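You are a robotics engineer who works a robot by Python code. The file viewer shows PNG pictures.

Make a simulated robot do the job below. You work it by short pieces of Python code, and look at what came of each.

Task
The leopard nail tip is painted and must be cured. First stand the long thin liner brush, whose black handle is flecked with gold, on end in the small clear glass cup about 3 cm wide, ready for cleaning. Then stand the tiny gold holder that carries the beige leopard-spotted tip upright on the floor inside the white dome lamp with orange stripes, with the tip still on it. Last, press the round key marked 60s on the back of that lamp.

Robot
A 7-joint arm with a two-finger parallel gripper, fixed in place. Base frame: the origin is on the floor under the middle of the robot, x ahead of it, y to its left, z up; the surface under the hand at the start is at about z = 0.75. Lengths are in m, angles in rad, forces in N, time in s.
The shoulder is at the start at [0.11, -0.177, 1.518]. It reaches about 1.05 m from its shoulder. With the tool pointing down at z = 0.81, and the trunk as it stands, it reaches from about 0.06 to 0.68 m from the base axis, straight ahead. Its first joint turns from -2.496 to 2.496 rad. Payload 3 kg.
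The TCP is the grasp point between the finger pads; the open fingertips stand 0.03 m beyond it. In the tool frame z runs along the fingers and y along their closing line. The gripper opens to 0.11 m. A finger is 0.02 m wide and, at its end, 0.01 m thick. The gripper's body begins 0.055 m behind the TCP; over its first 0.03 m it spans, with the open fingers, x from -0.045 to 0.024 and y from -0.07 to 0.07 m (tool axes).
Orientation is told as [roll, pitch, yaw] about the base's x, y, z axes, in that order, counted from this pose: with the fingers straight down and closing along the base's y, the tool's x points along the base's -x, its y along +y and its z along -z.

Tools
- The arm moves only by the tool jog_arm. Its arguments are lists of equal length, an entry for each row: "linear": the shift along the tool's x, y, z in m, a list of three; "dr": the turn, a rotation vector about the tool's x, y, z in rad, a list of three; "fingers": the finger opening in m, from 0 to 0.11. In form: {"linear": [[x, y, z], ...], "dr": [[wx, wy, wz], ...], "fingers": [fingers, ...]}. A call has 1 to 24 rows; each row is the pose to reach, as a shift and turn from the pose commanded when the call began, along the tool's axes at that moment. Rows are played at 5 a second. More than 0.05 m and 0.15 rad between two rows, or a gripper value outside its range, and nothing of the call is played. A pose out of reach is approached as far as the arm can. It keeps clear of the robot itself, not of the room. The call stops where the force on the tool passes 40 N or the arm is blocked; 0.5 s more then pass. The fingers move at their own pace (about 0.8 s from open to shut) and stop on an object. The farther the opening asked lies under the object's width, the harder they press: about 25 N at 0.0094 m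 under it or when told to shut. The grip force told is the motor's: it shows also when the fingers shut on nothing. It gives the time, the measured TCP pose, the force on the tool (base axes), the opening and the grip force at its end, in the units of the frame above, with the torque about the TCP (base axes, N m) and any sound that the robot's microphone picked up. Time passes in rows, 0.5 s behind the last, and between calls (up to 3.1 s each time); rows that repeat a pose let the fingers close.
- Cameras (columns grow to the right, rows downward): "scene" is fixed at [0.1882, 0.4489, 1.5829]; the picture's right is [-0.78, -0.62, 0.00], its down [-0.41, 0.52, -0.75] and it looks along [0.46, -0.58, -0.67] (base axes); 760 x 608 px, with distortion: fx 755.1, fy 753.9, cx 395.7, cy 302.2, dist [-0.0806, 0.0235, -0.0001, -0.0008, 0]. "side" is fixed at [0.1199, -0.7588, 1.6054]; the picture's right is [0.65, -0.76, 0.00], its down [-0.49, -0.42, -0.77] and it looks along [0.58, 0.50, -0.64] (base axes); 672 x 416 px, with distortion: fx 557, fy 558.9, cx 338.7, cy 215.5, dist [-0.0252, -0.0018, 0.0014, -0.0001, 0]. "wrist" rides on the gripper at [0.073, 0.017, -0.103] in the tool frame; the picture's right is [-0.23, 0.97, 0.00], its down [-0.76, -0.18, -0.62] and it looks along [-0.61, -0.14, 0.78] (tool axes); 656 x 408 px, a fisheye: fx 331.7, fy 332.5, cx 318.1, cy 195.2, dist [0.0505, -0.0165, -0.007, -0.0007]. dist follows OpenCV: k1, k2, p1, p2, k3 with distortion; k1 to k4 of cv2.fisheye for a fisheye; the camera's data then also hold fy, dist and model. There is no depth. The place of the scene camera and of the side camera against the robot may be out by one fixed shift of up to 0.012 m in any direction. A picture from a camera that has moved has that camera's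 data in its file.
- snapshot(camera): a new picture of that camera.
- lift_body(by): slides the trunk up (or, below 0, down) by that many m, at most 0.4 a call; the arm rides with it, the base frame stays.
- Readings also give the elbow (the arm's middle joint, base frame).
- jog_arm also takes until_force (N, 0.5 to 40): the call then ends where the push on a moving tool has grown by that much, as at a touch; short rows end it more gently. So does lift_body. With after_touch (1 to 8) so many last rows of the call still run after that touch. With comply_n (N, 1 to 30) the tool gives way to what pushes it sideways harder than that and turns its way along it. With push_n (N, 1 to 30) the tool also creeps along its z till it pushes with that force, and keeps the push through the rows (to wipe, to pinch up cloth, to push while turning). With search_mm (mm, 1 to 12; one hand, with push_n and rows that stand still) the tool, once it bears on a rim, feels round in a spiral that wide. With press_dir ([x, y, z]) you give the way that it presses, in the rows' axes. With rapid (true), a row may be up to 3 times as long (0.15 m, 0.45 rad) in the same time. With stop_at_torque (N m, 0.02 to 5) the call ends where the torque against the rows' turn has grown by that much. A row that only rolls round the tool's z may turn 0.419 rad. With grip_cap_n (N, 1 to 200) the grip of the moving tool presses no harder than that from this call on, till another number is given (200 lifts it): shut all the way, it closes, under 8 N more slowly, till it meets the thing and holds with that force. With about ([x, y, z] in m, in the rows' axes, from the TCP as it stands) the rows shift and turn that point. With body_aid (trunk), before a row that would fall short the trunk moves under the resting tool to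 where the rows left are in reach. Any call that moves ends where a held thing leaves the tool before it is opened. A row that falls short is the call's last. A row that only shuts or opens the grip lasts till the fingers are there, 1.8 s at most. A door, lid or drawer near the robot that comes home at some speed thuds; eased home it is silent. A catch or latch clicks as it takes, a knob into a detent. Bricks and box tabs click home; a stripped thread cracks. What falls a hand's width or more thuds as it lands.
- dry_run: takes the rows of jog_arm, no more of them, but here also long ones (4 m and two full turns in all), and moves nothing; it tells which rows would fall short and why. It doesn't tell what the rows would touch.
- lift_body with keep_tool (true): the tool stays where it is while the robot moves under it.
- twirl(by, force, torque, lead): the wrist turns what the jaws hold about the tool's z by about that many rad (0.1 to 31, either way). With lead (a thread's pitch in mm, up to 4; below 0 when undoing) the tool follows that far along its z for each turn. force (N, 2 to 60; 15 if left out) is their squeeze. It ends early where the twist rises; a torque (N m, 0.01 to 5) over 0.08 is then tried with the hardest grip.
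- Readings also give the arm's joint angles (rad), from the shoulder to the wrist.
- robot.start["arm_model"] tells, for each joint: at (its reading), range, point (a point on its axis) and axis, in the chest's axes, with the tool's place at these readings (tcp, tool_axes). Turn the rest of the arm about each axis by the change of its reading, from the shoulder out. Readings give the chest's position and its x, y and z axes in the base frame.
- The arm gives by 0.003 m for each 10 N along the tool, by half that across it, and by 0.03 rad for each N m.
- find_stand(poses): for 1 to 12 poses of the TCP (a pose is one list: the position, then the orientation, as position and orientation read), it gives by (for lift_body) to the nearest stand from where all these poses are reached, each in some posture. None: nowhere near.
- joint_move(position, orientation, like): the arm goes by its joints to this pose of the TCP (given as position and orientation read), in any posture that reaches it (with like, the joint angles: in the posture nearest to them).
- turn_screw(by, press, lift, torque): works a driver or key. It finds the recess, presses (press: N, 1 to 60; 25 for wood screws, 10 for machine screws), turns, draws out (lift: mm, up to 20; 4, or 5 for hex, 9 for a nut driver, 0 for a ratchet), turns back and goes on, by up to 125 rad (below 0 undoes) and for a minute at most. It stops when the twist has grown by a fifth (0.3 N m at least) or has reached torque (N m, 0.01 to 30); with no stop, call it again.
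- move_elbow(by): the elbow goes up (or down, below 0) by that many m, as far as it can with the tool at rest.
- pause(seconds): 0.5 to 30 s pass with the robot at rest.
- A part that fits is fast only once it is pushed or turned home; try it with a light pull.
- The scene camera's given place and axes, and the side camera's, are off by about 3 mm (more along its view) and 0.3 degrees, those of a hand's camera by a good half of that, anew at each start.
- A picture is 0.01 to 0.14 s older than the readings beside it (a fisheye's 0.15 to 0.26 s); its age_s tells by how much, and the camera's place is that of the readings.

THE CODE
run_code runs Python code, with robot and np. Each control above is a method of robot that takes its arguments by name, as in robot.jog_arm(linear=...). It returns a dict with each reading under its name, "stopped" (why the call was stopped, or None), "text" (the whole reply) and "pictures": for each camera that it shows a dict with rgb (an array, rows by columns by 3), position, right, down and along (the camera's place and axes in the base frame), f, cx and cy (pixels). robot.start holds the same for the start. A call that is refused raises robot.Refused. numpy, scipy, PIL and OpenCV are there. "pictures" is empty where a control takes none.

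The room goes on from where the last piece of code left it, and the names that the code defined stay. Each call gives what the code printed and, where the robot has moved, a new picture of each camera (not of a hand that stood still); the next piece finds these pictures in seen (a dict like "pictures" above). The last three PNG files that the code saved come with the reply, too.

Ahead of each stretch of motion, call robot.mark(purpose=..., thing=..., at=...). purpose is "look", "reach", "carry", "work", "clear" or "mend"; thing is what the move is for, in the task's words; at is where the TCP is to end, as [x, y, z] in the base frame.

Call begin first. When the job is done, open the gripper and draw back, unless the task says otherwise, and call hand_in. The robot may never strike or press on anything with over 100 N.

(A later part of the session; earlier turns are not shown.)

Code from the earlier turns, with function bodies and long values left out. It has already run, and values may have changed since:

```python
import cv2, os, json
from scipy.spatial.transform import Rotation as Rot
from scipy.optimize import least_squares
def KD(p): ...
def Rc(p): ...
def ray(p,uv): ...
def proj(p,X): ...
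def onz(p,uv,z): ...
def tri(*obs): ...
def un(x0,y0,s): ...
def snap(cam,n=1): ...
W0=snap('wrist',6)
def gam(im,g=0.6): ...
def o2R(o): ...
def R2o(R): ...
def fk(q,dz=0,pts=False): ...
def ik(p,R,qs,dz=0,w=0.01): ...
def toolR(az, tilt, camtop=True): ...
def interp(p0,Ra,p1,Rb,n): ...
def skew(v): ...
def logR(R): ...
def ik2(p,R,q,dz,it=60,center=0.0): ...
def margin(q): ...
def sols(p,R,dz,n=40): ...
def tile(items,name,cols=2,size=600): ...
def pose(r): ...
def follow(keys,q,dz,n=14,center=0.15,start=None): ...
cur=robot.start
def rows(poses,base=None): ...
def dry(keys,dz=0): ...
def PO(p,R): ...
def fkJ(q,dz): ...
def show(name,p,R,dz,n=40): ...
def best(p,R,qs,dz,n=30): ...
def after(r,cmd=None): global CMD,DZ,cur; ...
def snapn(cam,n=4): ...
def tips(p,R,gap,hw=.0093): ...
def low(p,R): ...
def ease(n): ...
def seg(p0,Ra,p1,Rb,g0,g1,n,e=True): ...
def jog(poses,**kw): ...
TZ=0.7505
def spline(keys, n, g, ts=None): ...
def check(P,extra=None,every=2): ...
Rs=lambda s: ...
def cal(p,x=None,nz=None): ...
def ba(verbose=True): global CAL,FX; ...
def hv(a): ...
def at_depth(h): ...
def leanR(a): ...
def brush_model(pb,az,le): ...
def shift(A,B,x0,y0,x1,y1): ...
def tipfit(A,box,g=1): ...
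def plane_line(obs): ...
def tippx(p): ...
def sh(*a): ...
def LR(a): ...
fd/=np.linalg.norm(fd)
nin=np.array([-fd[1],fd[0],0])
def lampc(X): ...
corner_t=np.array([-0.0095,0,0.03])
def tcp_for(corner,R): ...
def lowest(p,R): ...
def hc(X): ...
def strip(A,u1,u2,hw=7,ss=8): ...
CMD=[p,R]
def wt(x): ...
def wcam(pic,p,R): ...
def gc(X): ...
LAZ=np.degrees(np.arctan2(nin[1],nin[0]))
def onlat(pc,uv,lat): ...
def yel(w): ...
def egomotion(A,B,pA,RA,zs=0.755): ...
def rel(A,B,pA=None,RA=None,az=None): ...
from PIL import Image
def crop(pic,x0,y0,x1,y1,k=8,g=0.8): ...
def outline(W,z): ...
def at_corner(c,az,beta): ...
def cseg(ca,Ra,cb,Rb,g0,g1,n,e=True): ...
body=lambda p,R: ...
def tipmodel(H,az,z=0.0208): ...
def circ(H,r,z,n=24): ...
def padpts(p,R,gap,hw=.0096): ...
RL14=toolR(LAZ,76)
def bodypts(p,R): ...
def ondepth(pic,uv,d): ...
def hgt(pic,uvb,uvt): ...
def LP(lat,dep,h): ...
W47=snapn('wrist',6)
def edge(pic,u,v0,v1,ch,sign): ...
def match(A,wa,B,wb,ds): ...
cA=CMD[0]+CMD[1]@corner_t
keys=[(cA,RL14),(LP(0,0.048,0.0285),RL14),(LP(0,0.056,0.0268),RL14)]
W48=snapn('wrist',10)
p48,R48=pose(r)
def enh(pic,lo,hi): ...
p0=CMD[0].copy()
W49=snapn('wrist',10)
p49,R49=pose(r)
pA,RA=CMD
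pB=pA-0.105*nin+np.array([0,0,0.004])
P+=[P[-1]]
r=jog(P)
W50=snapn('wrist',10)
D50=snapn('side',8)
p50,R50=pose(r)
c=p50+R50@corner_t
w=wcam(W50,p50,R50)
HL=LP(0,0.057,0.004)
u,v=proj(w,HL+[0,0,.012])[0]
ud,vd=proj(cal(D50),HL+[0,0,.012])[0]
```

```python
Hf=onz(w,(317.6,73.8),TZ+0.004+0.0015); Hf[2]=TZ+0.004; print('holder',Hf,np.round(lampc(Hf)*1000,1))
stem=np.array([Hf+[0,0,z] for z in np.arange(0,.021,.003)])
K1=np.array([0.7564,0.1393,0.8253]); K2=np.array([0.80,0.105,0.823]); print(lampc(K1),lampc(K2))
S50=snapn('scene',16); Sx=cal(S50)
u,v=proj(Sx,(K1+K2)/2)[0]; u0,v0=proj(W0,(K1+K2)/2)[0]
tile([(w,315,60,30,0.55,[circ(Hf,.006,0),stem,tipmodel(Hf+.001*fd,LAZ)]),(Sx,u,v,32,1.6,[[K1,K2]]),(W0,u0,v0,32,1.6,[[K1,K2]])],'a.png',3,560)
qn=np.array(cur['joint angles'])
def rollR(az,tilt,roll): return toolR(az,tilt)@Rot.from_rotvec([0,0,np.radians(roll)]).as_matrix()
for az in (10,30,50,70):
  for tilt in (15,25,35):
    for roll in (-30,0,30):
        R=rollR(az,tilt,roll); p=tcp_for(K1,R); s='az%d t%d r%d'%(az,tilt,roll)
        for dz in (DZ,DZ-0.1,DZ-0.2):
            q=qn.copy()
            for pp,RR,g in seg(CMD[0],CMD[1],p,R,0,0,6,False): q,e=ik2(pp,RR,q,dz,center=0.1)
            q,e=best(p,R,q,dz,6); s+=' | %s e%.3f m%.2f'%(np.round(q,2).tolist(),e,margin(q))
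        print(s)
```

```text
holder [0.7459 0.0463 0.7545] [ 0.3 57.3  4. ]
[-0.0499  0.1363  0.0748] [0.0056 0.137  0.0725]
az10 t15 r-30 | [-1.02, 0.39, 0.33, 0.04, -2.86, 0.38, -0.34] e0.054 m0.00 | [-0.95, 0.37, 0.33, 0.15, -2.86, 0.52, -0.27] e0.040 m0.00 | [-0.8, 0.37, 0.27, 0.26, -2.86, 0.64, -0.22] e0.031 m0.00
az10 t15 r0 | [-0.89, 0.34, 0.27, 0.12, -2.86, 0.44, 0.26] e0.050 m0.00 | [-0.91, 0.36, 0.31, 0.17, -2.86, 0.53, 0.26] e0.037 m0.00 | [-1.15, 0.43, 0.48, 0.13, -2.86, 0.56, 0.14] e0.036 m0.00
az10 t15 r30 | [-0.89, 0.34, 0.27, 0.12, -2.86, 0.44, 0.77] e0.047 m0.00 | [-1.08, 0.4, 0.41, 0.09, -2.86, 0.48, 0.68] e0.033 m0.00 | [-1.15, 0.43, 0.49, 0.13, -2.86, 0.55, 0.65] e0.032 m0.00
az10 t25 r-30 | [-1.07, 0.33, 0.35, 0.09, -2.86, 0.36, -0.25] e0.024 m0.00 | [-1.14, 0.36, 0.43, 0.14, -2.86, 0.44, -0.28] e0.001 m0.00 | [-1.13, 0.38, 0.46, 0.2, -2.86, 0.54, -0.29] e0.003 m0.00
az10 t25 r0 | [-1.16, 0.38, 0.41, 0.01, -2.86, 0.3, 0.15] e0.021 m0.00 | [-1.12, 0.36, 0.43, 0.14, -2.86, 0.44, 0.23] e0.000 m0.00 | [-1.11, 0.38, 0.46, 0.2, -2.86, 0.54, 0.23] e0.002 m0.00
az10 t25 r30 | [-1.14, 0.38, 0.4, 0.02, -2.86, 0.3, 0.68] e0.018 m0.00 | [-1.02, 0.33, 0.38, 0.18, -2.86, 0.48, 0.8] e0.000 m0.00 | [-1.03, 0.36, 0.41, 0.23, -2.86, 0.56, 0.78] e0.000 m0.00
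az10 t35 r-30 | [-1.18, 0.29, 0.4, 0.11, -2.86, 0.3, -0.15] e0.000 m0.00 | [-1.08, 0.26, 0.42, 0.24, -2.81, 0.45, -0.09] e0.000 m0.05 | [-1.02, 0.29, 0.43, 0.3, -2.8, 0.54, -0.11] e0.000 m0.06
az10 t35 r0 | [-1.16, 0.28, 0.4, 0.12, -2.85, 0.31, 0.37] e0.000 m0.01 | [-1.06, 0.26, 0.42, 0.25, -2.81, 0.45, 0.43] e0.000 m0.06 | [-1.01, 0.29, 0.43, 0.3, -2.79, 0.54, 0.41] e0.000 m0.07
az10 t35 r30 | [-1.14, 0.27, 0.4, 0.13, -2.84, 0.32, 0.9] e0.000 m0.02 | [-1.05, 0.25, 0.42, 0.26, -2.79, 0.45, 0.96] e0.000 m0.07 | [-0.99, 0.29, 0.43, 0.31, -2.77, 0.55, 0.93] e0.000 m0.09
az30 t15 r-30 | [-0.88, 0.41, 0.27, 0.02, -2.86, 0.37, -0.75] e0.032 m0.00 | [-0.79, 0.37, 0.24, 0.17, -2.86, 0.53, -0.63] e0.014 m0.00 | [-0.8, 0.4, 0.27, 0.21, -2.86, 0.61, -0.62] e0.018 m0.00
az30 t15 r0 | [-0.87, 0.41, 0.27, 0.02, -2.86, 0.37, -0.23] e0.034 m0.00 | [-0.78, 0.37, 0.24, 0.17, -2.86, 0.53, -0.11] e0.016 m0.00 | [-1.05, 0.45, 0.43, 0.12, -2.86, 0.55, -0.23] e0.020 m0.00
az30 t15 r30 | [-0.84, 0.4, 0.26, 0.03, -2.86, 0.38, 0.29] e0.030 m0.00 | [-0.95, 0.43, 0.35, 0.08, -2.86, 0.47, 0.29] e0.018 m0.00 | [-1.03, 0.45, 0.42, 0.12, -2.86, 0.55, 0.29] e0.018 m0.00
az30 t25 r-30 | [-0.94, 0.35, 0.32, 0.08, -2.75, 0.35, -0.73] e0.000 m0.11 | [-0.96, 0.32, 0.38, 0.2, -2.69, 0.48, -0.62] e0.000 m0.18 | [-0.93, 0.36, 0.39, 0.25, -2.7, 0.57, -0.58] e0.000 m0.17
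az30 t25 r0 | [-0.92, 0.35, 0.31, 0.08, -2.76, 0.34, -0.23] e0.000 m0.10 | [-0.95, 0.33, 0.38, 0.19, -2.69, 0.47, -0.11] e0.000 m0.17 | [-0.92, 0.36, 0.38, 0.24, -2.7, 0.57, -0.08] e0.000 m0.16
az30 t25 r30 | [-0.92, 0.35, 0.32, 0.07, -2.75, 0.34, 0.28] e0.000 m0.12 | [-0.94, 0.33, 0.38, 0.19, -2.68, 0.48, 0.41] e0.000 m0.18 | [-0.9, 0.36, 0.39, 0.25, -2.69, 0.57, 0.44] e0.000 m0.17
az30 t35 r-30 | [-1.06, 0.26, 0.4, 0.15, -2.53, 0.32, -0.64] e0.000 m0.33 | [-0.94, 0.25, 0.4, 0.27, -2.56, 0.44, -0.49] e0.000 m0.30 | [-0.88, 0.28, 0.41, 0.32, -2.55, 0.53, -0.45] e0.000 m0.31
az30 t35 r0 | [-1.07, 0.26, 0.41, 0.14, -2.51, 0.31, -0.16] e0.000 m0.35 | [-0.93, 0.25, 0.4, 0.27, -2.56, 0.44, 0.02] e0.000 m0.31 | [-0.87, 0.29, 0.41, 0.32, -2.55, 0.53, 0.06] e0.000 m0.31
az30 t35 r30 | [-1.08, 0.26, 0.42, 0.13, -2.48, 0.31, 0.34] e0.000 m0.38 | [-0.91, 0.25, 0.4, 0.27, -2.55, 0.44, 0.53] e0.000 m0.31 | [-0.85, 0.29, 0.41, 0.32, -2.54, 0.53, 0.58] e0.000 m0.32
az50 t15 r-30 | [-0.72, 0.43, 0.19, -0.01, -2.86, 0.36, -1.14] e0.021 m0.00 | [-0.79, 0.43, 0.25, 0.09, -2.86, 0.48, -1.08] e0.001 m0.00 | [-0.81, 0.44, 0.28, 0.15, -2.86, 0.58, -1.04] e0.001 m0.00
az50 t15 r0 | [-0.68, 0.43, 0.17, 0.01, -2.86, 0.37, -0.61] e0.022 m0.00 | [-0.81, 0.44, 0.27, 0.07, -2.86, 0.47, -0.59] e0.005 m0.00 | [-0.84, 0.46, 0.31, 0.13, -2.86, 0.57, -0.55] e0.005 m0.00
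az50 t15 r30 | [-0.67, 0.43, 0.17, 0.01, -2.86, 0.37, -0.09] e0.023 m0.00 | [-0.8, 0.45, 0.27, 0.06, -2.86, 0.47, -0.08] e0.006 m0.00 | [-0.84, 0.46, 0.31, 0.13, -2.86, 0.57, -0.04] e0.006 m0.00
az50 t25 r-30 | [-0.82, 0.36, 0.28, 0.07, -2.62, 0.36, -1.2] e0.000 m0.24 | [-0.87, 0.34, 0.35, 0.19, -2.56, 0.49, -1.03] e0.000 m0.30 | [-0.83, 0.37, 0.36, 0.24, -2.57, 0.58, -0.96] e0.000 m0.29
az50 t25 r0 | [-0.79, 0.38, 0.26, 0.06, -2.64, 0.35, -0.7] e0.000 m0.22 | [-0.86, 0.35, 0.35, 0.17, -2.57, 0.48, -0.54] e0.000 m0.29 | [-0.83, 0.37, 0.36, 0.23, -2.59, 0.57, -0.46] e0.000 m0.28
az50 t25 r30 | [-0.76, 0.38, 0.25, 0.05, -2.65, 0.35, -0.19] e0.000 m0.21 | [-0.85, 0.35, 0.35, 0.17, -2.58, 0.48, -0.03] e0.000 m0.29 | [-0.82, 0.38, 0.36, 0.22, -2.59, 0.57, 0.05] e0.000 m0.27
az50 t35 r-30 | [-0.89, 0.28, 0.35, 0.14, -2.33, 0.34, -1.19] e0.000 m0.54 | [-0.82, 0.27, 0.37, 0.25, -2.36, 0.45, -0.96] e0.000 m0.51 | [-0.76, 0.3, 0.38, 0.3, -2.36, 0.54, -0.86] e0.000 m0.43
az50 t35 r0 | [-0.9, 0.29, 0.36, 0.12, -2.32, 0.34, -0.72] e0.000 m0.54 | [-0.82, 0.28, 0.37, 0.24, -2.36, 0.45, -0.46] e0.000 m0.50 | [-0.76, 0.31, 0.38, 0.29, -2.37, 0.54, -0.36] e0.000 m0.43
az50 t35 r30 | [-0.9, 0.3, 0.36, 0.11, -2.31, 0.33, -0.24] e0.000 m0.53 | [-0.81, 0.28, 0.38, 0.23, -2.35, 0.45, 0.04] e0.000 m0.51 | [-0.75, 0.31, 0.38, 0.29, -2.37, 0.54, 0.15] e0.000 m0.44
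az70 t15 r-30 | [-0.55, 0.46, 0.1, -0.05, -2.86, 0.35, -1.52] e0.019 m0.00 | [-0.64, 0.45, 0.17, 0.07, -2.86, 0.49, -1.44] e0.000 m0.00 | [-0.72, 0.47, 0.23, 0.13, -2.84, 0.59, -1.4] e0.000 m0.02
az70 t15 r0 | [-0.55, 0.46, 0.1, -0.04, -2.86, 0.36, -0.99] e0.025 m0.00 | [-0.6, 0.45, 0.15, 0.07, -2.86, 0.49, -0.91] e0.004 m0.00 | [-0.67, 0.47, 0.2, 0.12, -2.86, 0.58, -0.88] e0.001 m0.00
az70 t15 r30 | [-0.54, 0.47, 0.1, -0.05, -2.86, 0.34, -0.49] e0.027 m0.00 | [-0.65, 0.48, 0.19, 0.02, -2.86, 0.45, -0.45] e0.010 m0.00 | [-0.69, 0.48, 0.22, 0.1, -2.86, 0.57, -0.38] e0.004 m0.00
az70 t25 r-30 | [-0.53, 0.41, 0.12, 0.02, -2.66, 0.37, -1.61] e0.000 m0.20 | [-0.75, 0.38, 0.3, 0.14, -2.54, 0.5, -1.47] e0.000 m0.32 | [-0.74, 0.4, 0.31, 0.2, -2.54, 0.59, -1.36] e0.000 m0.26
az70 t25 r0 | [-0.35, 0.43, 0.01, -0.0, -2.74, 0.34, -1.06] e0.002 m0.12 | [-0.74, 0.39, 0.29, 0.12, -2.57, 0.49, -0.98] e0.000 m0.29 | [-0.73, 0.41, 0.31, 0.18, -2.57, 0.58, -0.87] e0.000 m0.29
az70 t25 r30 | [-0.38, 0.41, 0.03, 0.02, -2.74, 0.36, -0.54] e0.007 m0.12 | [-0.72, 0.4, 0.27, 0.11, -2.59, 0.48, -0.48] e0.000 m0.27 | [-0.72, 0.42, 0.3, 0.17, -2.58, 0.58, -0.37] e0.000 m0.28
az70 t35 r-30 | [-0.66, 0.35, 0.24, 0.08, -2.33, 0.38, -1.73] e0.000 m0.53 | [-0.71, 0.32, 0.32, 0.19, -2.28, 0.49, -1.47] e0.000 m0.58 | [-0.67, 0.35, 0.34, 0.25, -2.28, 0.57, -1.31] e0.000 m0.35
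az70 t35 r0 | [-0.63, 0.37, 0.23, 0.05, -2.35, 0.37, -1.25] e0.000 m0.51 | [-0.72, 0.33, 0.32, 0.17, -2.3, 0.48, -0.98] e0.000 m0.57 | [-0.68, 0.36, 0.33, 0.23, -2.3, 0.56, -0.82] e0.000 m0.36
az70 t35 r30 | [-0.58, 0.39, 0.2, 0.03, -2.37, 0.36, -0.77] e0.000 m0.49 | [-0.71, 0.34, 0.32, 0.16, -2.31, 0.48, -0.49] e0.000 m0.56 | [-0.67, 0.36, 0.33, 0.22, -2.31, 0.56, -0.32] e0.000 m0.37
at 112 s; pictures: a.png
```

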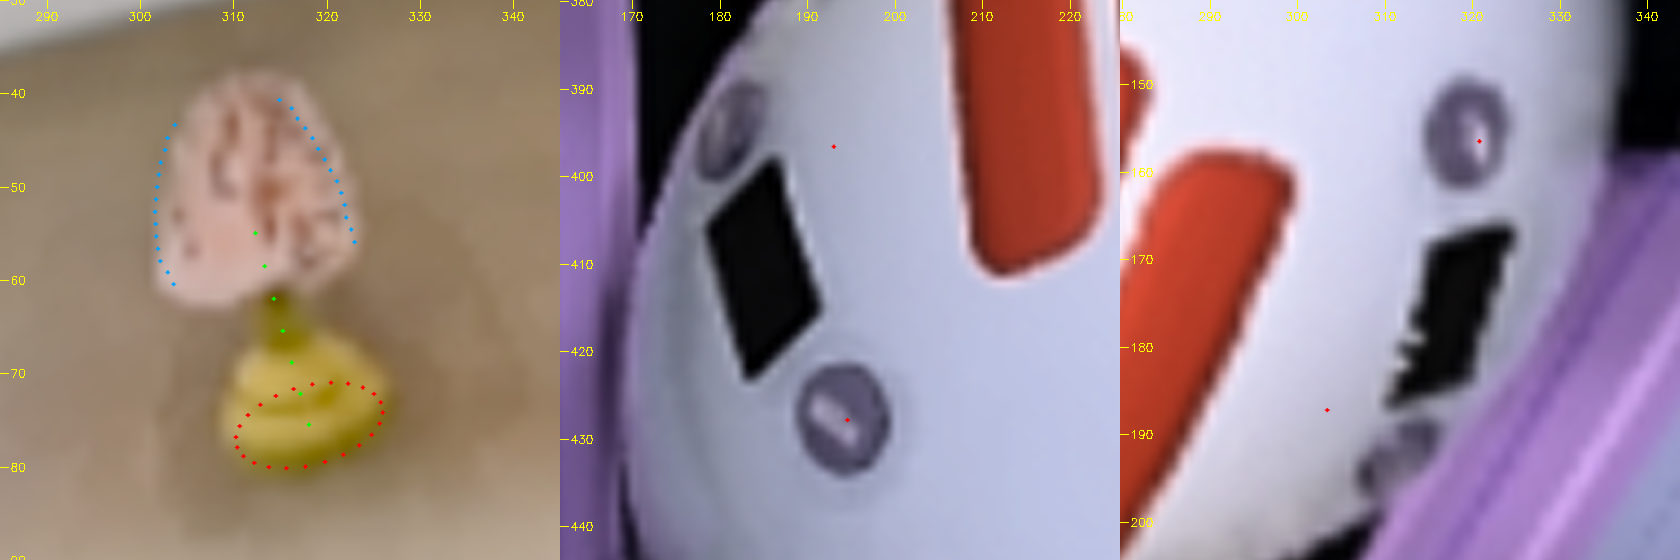

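```python
obs={'k1':((194.2,427.7),(319.2,155.5)),'k2':((181.5,394.6),(311.6,192.8)),'d1':((183.2,423.6),(324.6,166.4)),'d2':((191.8,415.3),(314.6,168.0)),'d3':((186.4,397.5),(310.2,187.3)),'d4':((178.2,405.6),(320.2,183.8))}
for k,(a,b) in obs.items():
    X,res=tri((Sx,a),(W0,b)); print(k,X,np.round(lampc(X)*1000,1),np.round(res*1000,1))
def symfit(pic,a,b):
    o,d1=ray(pic,a); o,d2=ray(pic,b)
    f=lambda t:(lampc(o+t[0]*d1)*[1,1,1]-lampc(o+t[1]*d2)*[-1,1,1])
    s=least_squares(f,[.5,.5]); return np.round(lampc(o+s.x[0]*d1)*1000,1),np.round(lampc(o+s.x[1]*d2)*1000,1)
for pa,pb in (('k1','k2'),('d1','d4'),('d2','d3')):
    print(pa,pb,'scene',symfit(Sx,obs[pa][0],obs[pb][0]),'wrist',symfit(W0,obs[pa][1],obs[pb][1]))
Image.fromarray(gam(W0['rgb'],1.2)[40:300,150:450]).resize((1200,1040),Image.BICUBIC).save('a.png')
```

```text
k1 [0.7578 0.1378 0.8222] [-47.8 136.   71.7] [1.3 1.3]
k2 [0.8088 0.1148 0.8286] [  6.3 150.2  78.1] [0.9 0.9]
d1 [0.7794 0.1398 0.8157] [-32.3 151.1  65.2] [0.9 0.9]
d2 [0.7724 0.1282 0.8265] [-30.5 137.7  76. ] [1.4 1.4]
d3 [0.7956 0.1163 0.8337] [ -4.9 143.   83.2] [0.9 0.9]
d4 [0.7973 0.1297 0.8284] [-12.  154.5  77.9] [1.2 1.2]
k1 k2 scene (array([-29.8, 140.3,  51.6]), array([ 29.6, 155. ,  54. ])) wrist (array([-30.6, 143.6,  39.2]), array([ 30. , 160.2,  44.1]))
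d1 d4 scene (array([-16. , 155. ,  47.3]), array([ 16. , 160.8,  48.3])) wrist (array([-14.6, 159.9,  34.3]), array([ 14.5, 167. ,  36.5]))
d2 d3 scene (array([-15.9, 141.3,  60.7]), array([ 15.9, 147.4,  61.6])) wrist (array([-15.8, 143.6,  50.4]), array([ 15.6, 151.5,  52.7]))
at 112 s; pictures: a.png
```

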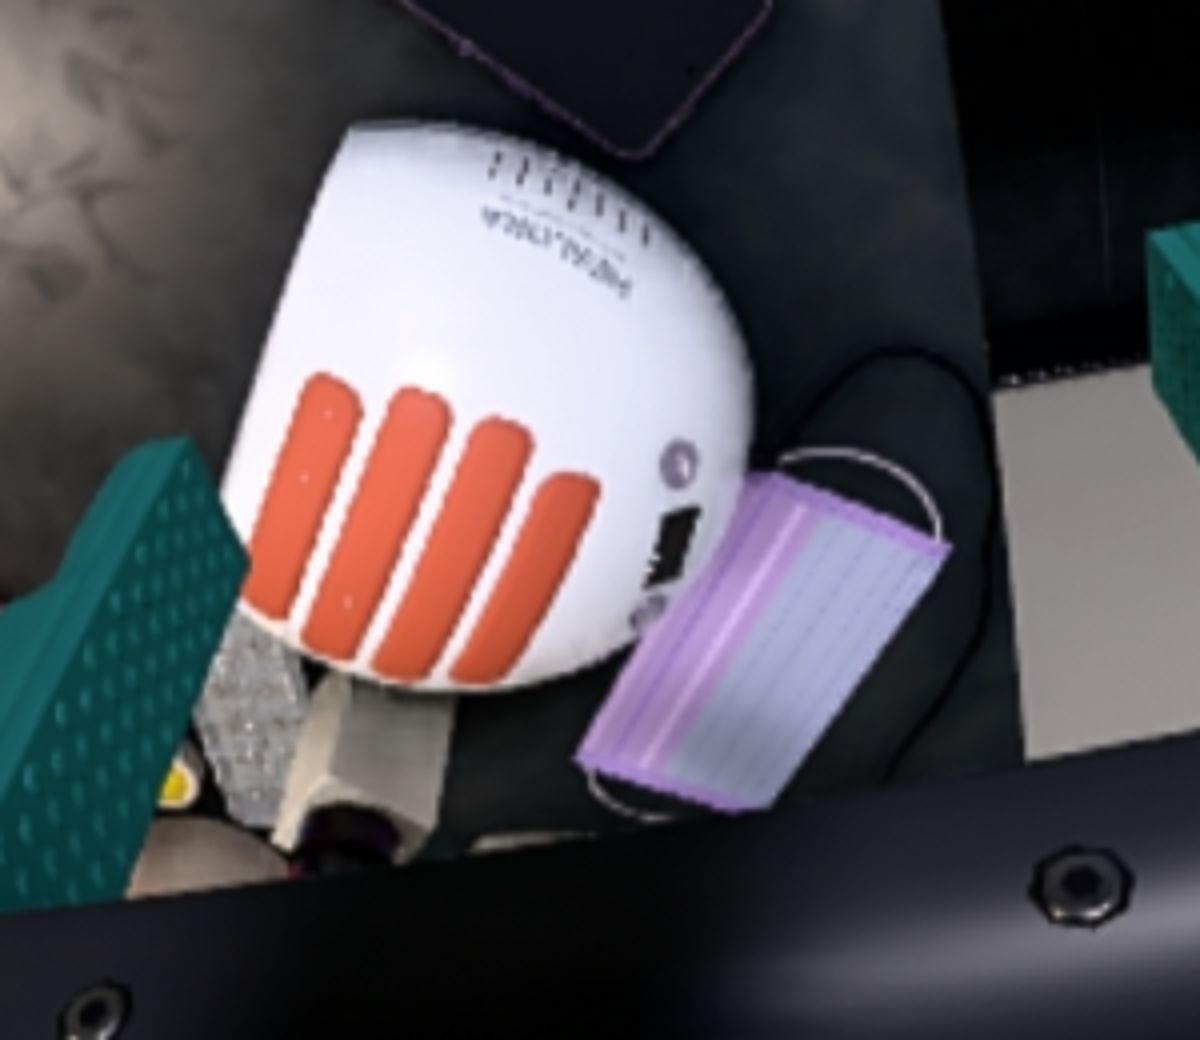

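```python
K1=np.array([0.7575,0.138,0.8228]); K2=np.array([0.808,0.1155,0.827])
RK=toolR(43,30); ck_t=np.array([-0.0092,0.009,0.0295])   # right finger's outer lower corner, fingers shut
pK=K1-RK@ck_t; ppre=pK-0.055*RK[:,2]
cnow=CMD[0]+CMD[1]@corner_t; cpre=ppre+RK@corner_t; print(lampc(cnow),lampc(cpre))
keys=[(cnow,CMD[1]),(LP(-0.004,-0.046,0.075),toolR(50,68)),(LP(-0.016,-0.012,0.122),toolR(48,55)),(LP(-0.036,0.055,0.134),toolR(45,40)),(cpre,RK)]
n=18
P=[(tcp_for(c,R),R,g) for c,R,g in spline(keys,n,list(np.maximum(0,0.034*(1-np.arange(1,n+1)/12))))]; P+=[P[-1]]
def ex(p,R):
    T=np.array([lampc(x) for x in tips(p,R,0.01)]); B=np.array([lampc(x) for x in bodypts(p,R)])
    return 'tips dep %.0f h %.0f body dep %.0f h %.0f'%(T[:,1].max()*1e3,T[:,2].min()*1e3,B[:,1].max()*1e3,B[:,2].min()*1e3)
check(P,ex,every=1)
q=np.array(cur['joint angles'])
for p,R,g in P: q,e=ik2(p,R,q,DZ,center=0.05)
print(best(pK-0.004*np.array([0,.67,.74]),RK,q,DZ,4))
```

```text
[ 0.0001 -0.0475  0.0268] [-0.061   0.11    0.1193]
0 [ 0.6628 -0.0559  0.7975] [-0.31  0.08  0.26  0.22 -1.08  0.29 -1.83] e0.000 m0.74 tips dep -43 h 30 body dep -139 h 17
1 [ 0.6621 -0.0552  0.8085] [-0.34  0.07  0.28  0.24 -1.1   0.28 -1.72] e0.000 m0.69 tips dep -43 h 41 body dep -139 h 30
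2 [ 0.6617 -0.0533  0.8256] [-0.4   0.05  0.33  0.28 -1.14  0.25 -1.55] e0.000 m0.59 tips dep -42 h 57 body dep -139 h 50
3 [ 0.662  -0.0504  0.8435] [-0.46  0.04  0.39  0.3  -1.2   0.23 -1.34] e0.000 m0.48 tips dep -39 h 73 body dep -137 h 71
4 [ 0.6634 -0.0455  0.8591] [-0.51  0.02  0.45  0.32 -1.27  0.21 -1.13] e0.000 m0.36 tips dep -34 h 88 body dep -133 h 91
5 [ 0.6665 -0.037   0.874 ] [-0.57  0.02  0.5   0.33 -1.35  0.21 -0.92] e0.000 m0.25 tips dep -26 h 101 body dep -125 h 109
6 [ 0.6708 -0.0263  0.8867] [-0.63  0.02  0.55  0.34 -1.44  0.21 -0.73] e0.000 m0.17 tips dep -15 h 113 body dep -114 h 126
7 [ 0.6755 -0.0149  0.8958] [-0.67  0.03  0.57  0.34 -1.53  0.23 -0.57] e0.000 m0.11 tips dep -4 h 121 body dep -102 h 139
8 [ 0.6805 -0.0031  0.9011] [-0.72  0.04  0.59  0.34 -1.62  0.25 -0.46] e0.000 m0.08 tips dep 8 h 125 body dep -89 h 148
9 [0.6866 0.0102 0.9056] [-0.76  0.05  0.59  0.34 -1.7   0.27 -0.37] e0.000 m0.07 tips dep 22 h 129 body dep -74 h 156
10 [0.6935 0.0249 0.9093] [-0.8   0.07  0.59  0.33 -1.78  0.3  -0.31] e0.000 m0.08 tips dep 37 h 131 body dep -57 h 164
11 [0.7005 0.0406 0.912 ] [-0.85  0.1   0.58  0.32 -1.86  0.33 -0.28] e0.000 m0.10 tips dep 53 h 133 body dep -39 h 171
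12 [0.7069 0.0568 0.9135] [-0.89  0.12  0.56  0.3  -1.94  0.36 -0.26] e0.000 m0.13 tips dep 69 h 134 body dep -21 h 176
13 [0.7127 0.0738 0.9129] [-0.94  0.15  0.54  0.28 -2.03  0.38 -0.26] e0.000 m0.17 tips dep 85 h 133 body dep -3 h 179
14 [0.7183 0.092  0.9094] [-0.98  0.18  0.52  0.26 -2.13  0.4  -0.28] e0.000 m0.22 tips dep 102 h 129 body dep 17 h 179
15 [0.7228 0.108  0.9049] [-1.    0.21  0.49  0.23 -2.24  0.42 -0.3 ] e0.000 m0.28 tips dep 116 h 124 body dep 34 h 177
16 [0.7254 0.1179 0.9017] [-1.    0.23  0.46  0.22 -2.31  0.42 -0.32] e0.000 m0.33 tips dep 125 h 121 body dep 44 h 176
17 [0.7263 0.1212 0.9006] [-1.    0.24  0.45  0.21 -2.34  0.42 -0.32] e0.000 m0.35 tips dep 128 h 119 body dep 47 h 175
18 [0.7263 0.1212 0.9006] [-0.99  0.24  0.45  0.21 -2.34  0.42 -0.32] e0.000 m0.36 tips dep 128 h 119 body dep 47 h 175
max step 0.019 0.056
every row is in reach
(array([-0.9092,  0.3065,  0.3341,  0.119 , -2.514 ,  0.3471, -0.4986]), np.float64(4.210212178358186e-05))
at 112 s; pictures: scene, wrist, side
```

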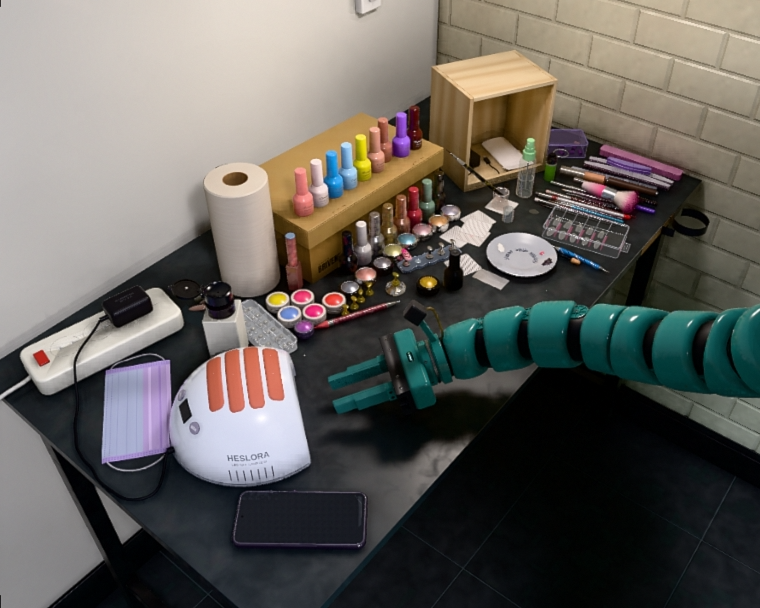

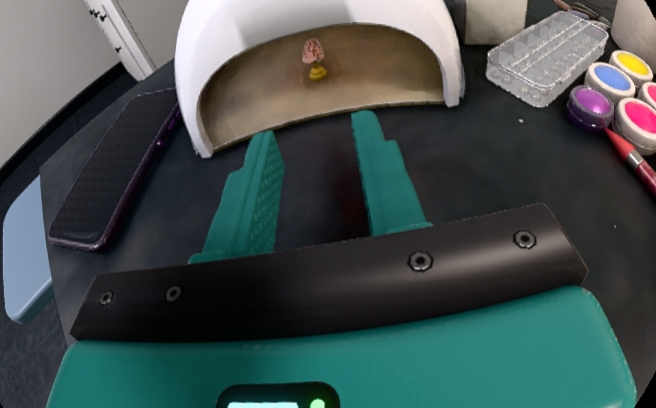

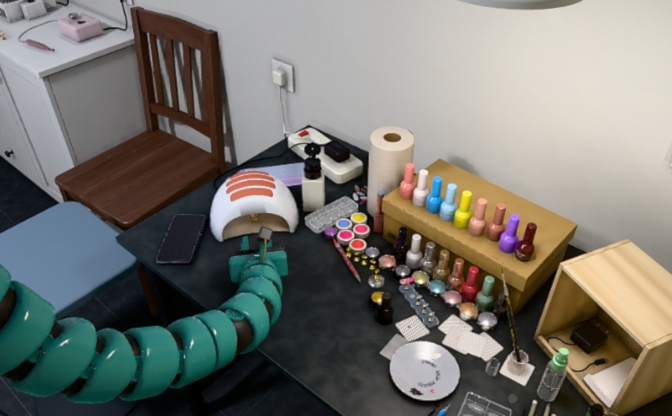

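```python
robot.mark(purpose='reach',thing='round key marked 60s',at=ppre.tolist())
r=jog(P,grip_cap_n=15)
W51=snapn('wrist',16); S51=snapn('scene',6)
p51,R51=pose(r); w=wcam(W51,p51,R51)
(u1,v1),(u2,v2)=proj(w,[K1,K2])
tile([(w,u1,v1,24,1.3,[[K1]]),(w,u2,v2,24,1.3,[[K2]])],'a.png',2,750)
Image.fromarray(W51['rgb']).resize((1640,1020),Image.BICUBIC).save('b.png')
```

```text
time_s: 115.7
position: [0.7284, 0.1202, 0.8982]
orientation: [0.0, 0.527, -2.395]
contact_force: [0.4, -0.8, 0.2]
moment: [0.02, 0.02, 0.0]
finger_gap: 0.0
gripper_force: 19.8
joint angles: [-1.122, 0.236, 0.531, 0.188, -2.232, 0.415, -0.34]
elbow: [0.444, -0.0537, 1.101]
joints allow a turn about the tool's z of: [4.189, -2.618]
trunk travel left (down, up): [-0.764, 0.126]
chest position: [0.0033, 0.0005, 1.3597]
chest axes: [[1.0, 0.0001, -0.0018], [-0.0001, 1.0, 0.0005], [0.0018, -0.0005, 1.0]]
err [ 0.0021 -0.001  -0.0024] [ 0.0023 -0.0025 -0.0039]
model err [-0.0036 -0.0027  0.0009] DZ -0.0741
at 116 s; pictures: scene, wrist, side, a.png, b.png
```

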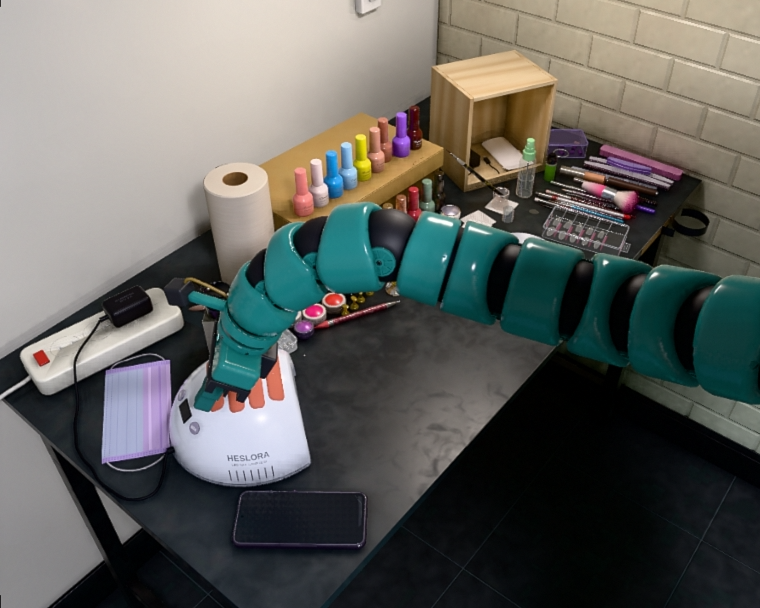

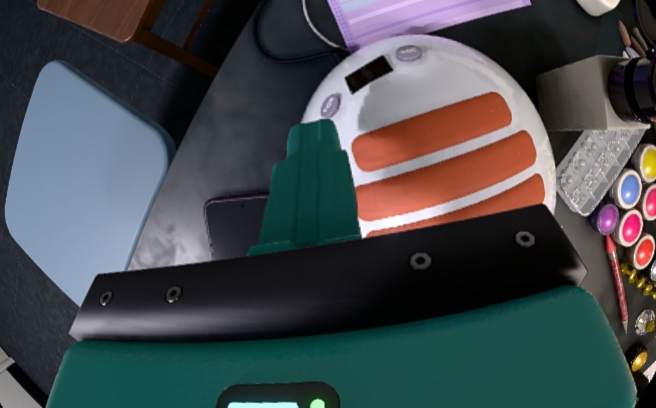

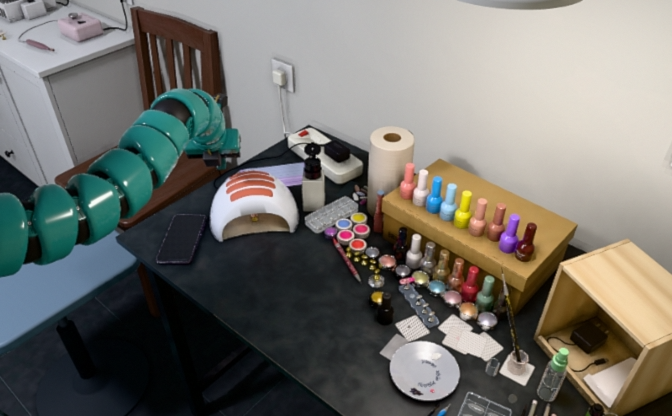

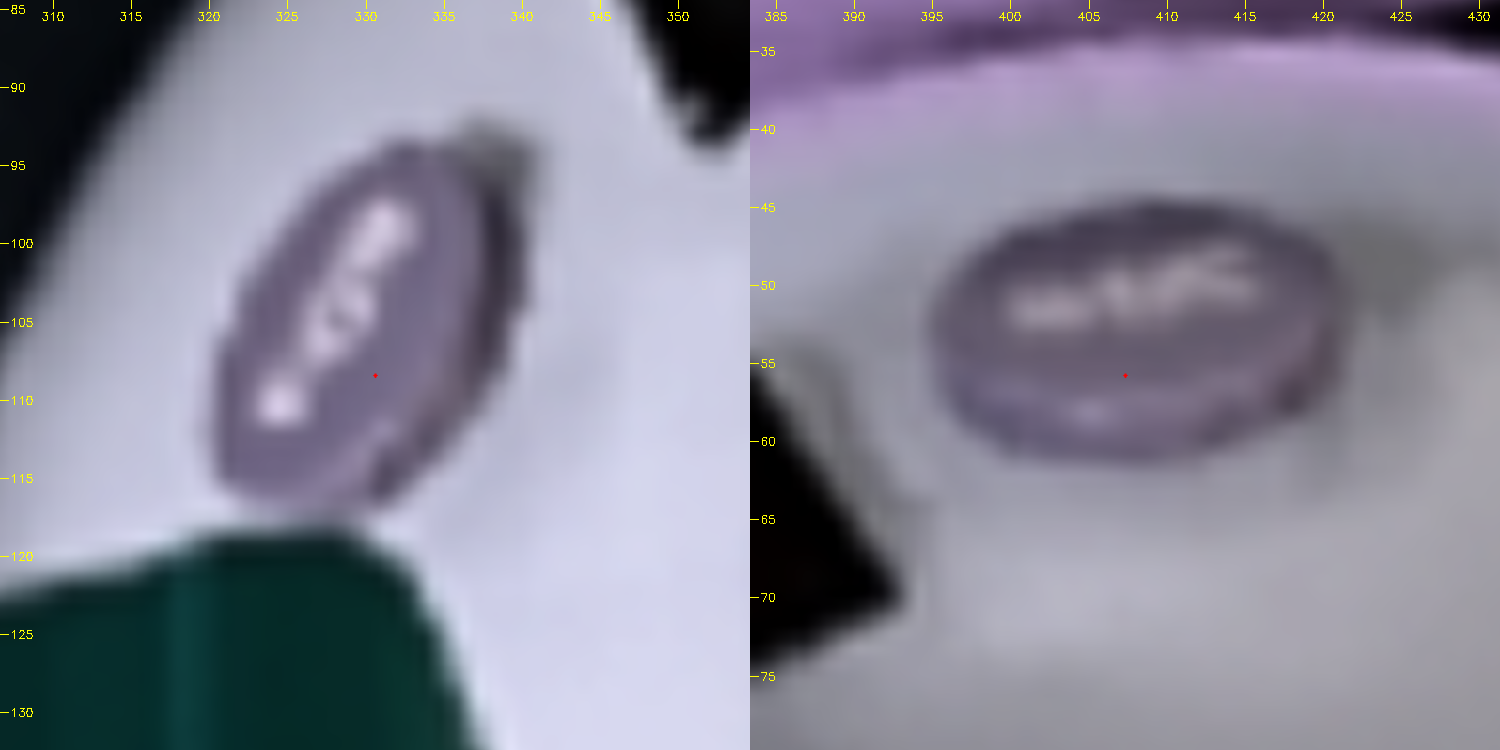

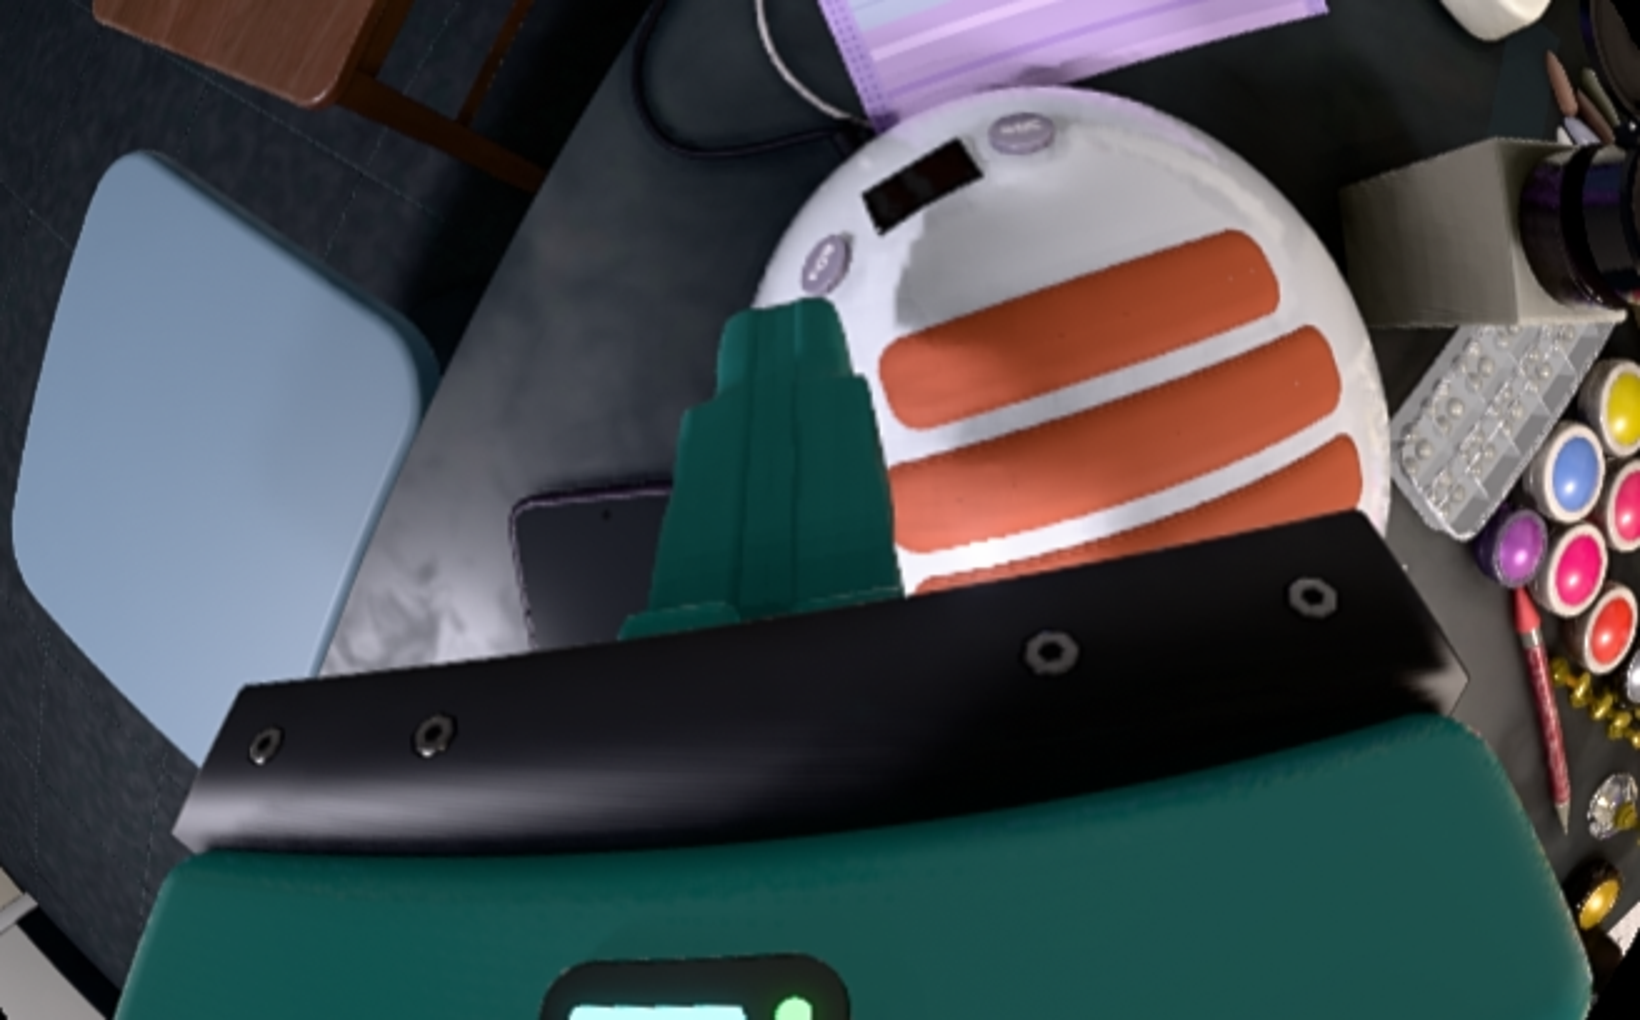

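```python
W51=snapn('wrist',40); w=wcam(W51,p51,R51); Sx=cal(S51)
k1,res=tri((w,(328.6,104.8)),(Sx,(194.0,427.7)),(W0,(319.6,155.5))); print('k1',k1,res,lampc(k1))
k1b,res=tri((w,(328.6,104.8)),(Sx,(194.0,427.7))); print('k1b',k1b,res)
k2,res=tri((w,(408,51)),(Sx,(181.2,394.6))); print('k2',k2,res,lampc(k2))
def basis(n):
    n=n/np.linalg.norm(n); up=np.array([0,0,1.])-n[2]*n; up/=np.linalg.norm(up); return np.cross(up,n),up,n
def nrm(az,t): return hv(az)*np.sin(np.radians(t))+np.array([0,0,np.cos(np.radians(t))])
def disc(c,n,r,N=40):
    ex_,up,n=basis(n); return np.array([c+r*(np.cos(a)*ex_+np.sin(a)*up) for a in np.linspace(0,2*np.pi,N,endpoint=False)])
def fitdisc(pts,c0,az0,t0):
    o=np.array(w['position']); d=(c0-o); L=np.linalg.norm(d)
    def un(x):
        oo,dd=ray(w,x[:2]); return oo+dd*L,nrm(x[2],x[3]),x[4]/1000
    def f(x):
        c,n,r=un(x); out=[]
        for p_ in pts:
            oo,dd=ray(w,p_); X=oo+dd*((c-oo)@n)/(dd@n); out.append((np.linalg.norm(X-c)-r)*1000)
        return out
    s=least_squares(f,[*proj(w,c0)[0],az0,t0,7.5]); print(np.round(s.x,1),np.round(s.fun,2)); return un(s.x)
pts1=[(332.3,93.3),(327.5,96),(323.5,101),(321,107),(320.3,113),(322.5,116.3),(327,115.8),(331.5,112.3),(335.3,106.5),(337.2,100),(336,95)]
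pts2=[(395,52),(397,48.7),(402,46),(409,44.5),(416,45.5),(420.3,48.5),(420,52.5),(415,56),(408,57.7),(401,57.3),(396.5,55.3)]
c1_,n1,r1=fitdisc(pts1,k1b,95,50); c2_,n2,r2=fitdisc(pts2,k2,45,50)
def rect(pic,c,n,half=0.009,N=540):
    ex_,up,n=basis(n); g=np.linspace(-half,half,N); X=c+g[None,:,None]*ex_-g[:,None,None]*up
    uv=proj(pic,X.reshape(-1,3)).reshape(N,N,2).astype('float32')
    im=cv2.remap(pic['rgb'],uv[...,0],uv[...,1],cv2.INTER_LANCZOS4).astype(float).mean(2)
    m=im[N//4:3*N//4,N//4:3*N//4]; return np.clip((im-m.min())/(m.max()-m.min()),0,1)
A,B=rect(w,c2_,n2),rect(w,c1_,n1)
Image.fromarray((np.hstack([A,B])*255).astype('uint8')).save('a.png')
Image.fromarray((np.hstack([A,B])*255).astype('uint8')).resize((300,150),Image.LANCZOS).save('b.png')
```

```text
k1 [0.7579 0.1389 0.8229] [0.0015 0.0008 0.0019] [-0.0484  0.137   0.0724]
k1b [0.7583 0.1395 0.8242] [0.0005 0.0005]
k2 [0.8093 0.1162 0.8303] [0.0006 0.0006] [0.0058 0.1515 0.0798]
[328.5 104.9  94.4  52.4   7.6] [ 0.07  0.05 -0.01 -0.13  0.12  0.04 -0.1   0.    0.04  0.06 -0.14]
[407.8  51.   48.3  46.4   7.5] [ 0.02  0.   -0.09  0.12 -0.06 -0.02  0.05 -0.02 -0.   -0.02  0.02]
at 116 s; pictures: a.png, b.png
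```

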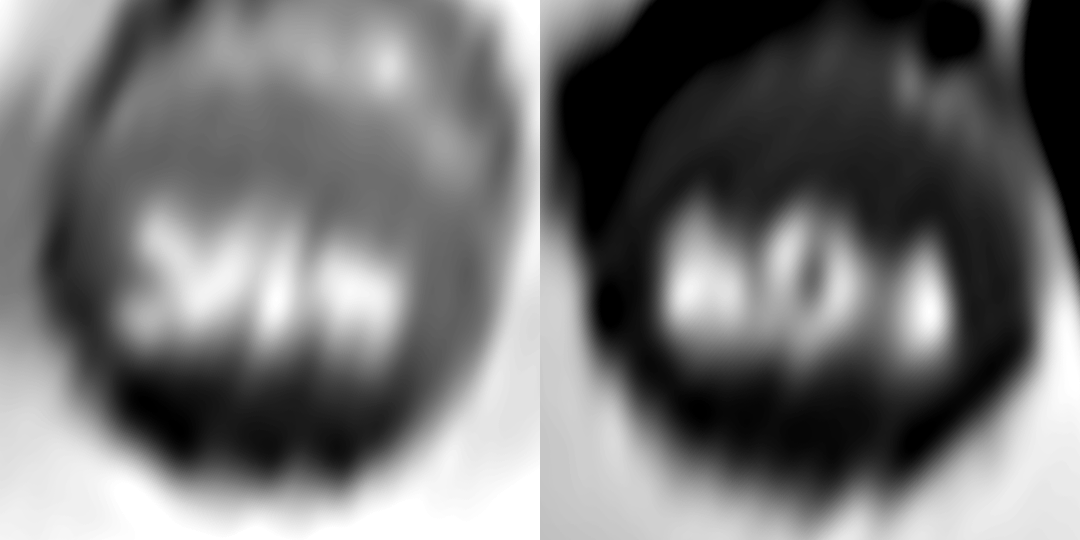

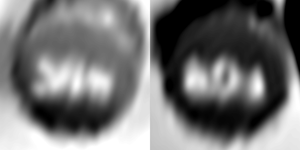

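```python
KC=(c1_+k1b)/2; nK=n1.copy(); print(KC,nK)
ck_t=np.array([-0.0090,0.0085,0.0280])
pK=KC-RK@ck_t
pS=pK+0.026*nK
P=seg(CMD[0],CMD[1],pS,RK,0,0,7); P+=[P[-1]]*2
check(P,every=3)
print(robot.dry_run(**rows([(pS,RK,0),(pK-0.005*nK,RK,0)]))['text'])
robot.mark(purpose='reach',thing='round key marked 60s',at=pS.tolist())
r=jog(P)
W52=snapn('wrist',40); S52=snapn('scene',8)
p52,R52=pose(r); w2=wcam(W52,p52,R52); Sx=cal(S52)
(u1,v1),(u2,v2)=proj(w2,[KC,c2_]); us,vs=proj(Sx,KC)[0]
tile([(w2,u1,v1,24,1.3,[disc(KC,nK,.0076)]),(w2,u2,v2,24,1.3,[disc(c2_,n2,.0076)]),(Sx,us,vs,30,0.9,[disc(KC,nK,.0076),tips(p52,R52,0)])],'a.png',3,560)
```

```text
[0.7585 0.1398 0.8242] [-0.0605  0.7897  0.6105]
2 [0.7343 0.1374 0.8881] [-1.05  0.27  0.45  0.17 -2.38  0.4  -0.39] e0.000 m0.35 
5 [0.7454 0.16   0.8706] [-0.96  0.32  0.36  0.13 -2.54  0.37 -0.43] e0.000 m0.32 
8 [0.7466 0.1623 0.8688] [-0.95  0.32  0.34  0.13 -2.55  0.37 -0.44] e0.000 m0.31 
max step 0.012 0.000
every row is in reach
every row is in reach
time_s: 118.5
position: [0.7472, 0.1601, 0.8678]
orientation: [0.0, 0.517, -2.392]
contact_force: [0.2, 0.0, -0.1]
mean force: [0.15, -0.08, -0.03]
moment: [0.0, -0.05, -0.02]
finger_gap: 0.0
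gripper_force: 19.5
joint angles: [-1.066, 0.335, 0.41, 0.086, -2.489, 0.349, -0.522]
elbow: [0.4596, 0.0105, 1.1146]
joints allow a turn about the tool's z of: [3.84, -2.618]
trunk travel left (down, up): [-0.752, 0.138]
chest position: [0.0034, 0.0008, 1.3596]
chest axes: [[1.0, 0.0, -0.0019], [0.0, 1.0, 0.0003], [0.0019, -0.0003, 1.0]]
err [ 0.0006 -0.0022 -0.001 ] [-0.0045  0.0048 -0.0009]
model err [-0.0039 -0.0007 -0.0006] DZ -0.0742
at 119 s; pictures: scene, wrist, side, a.png
```

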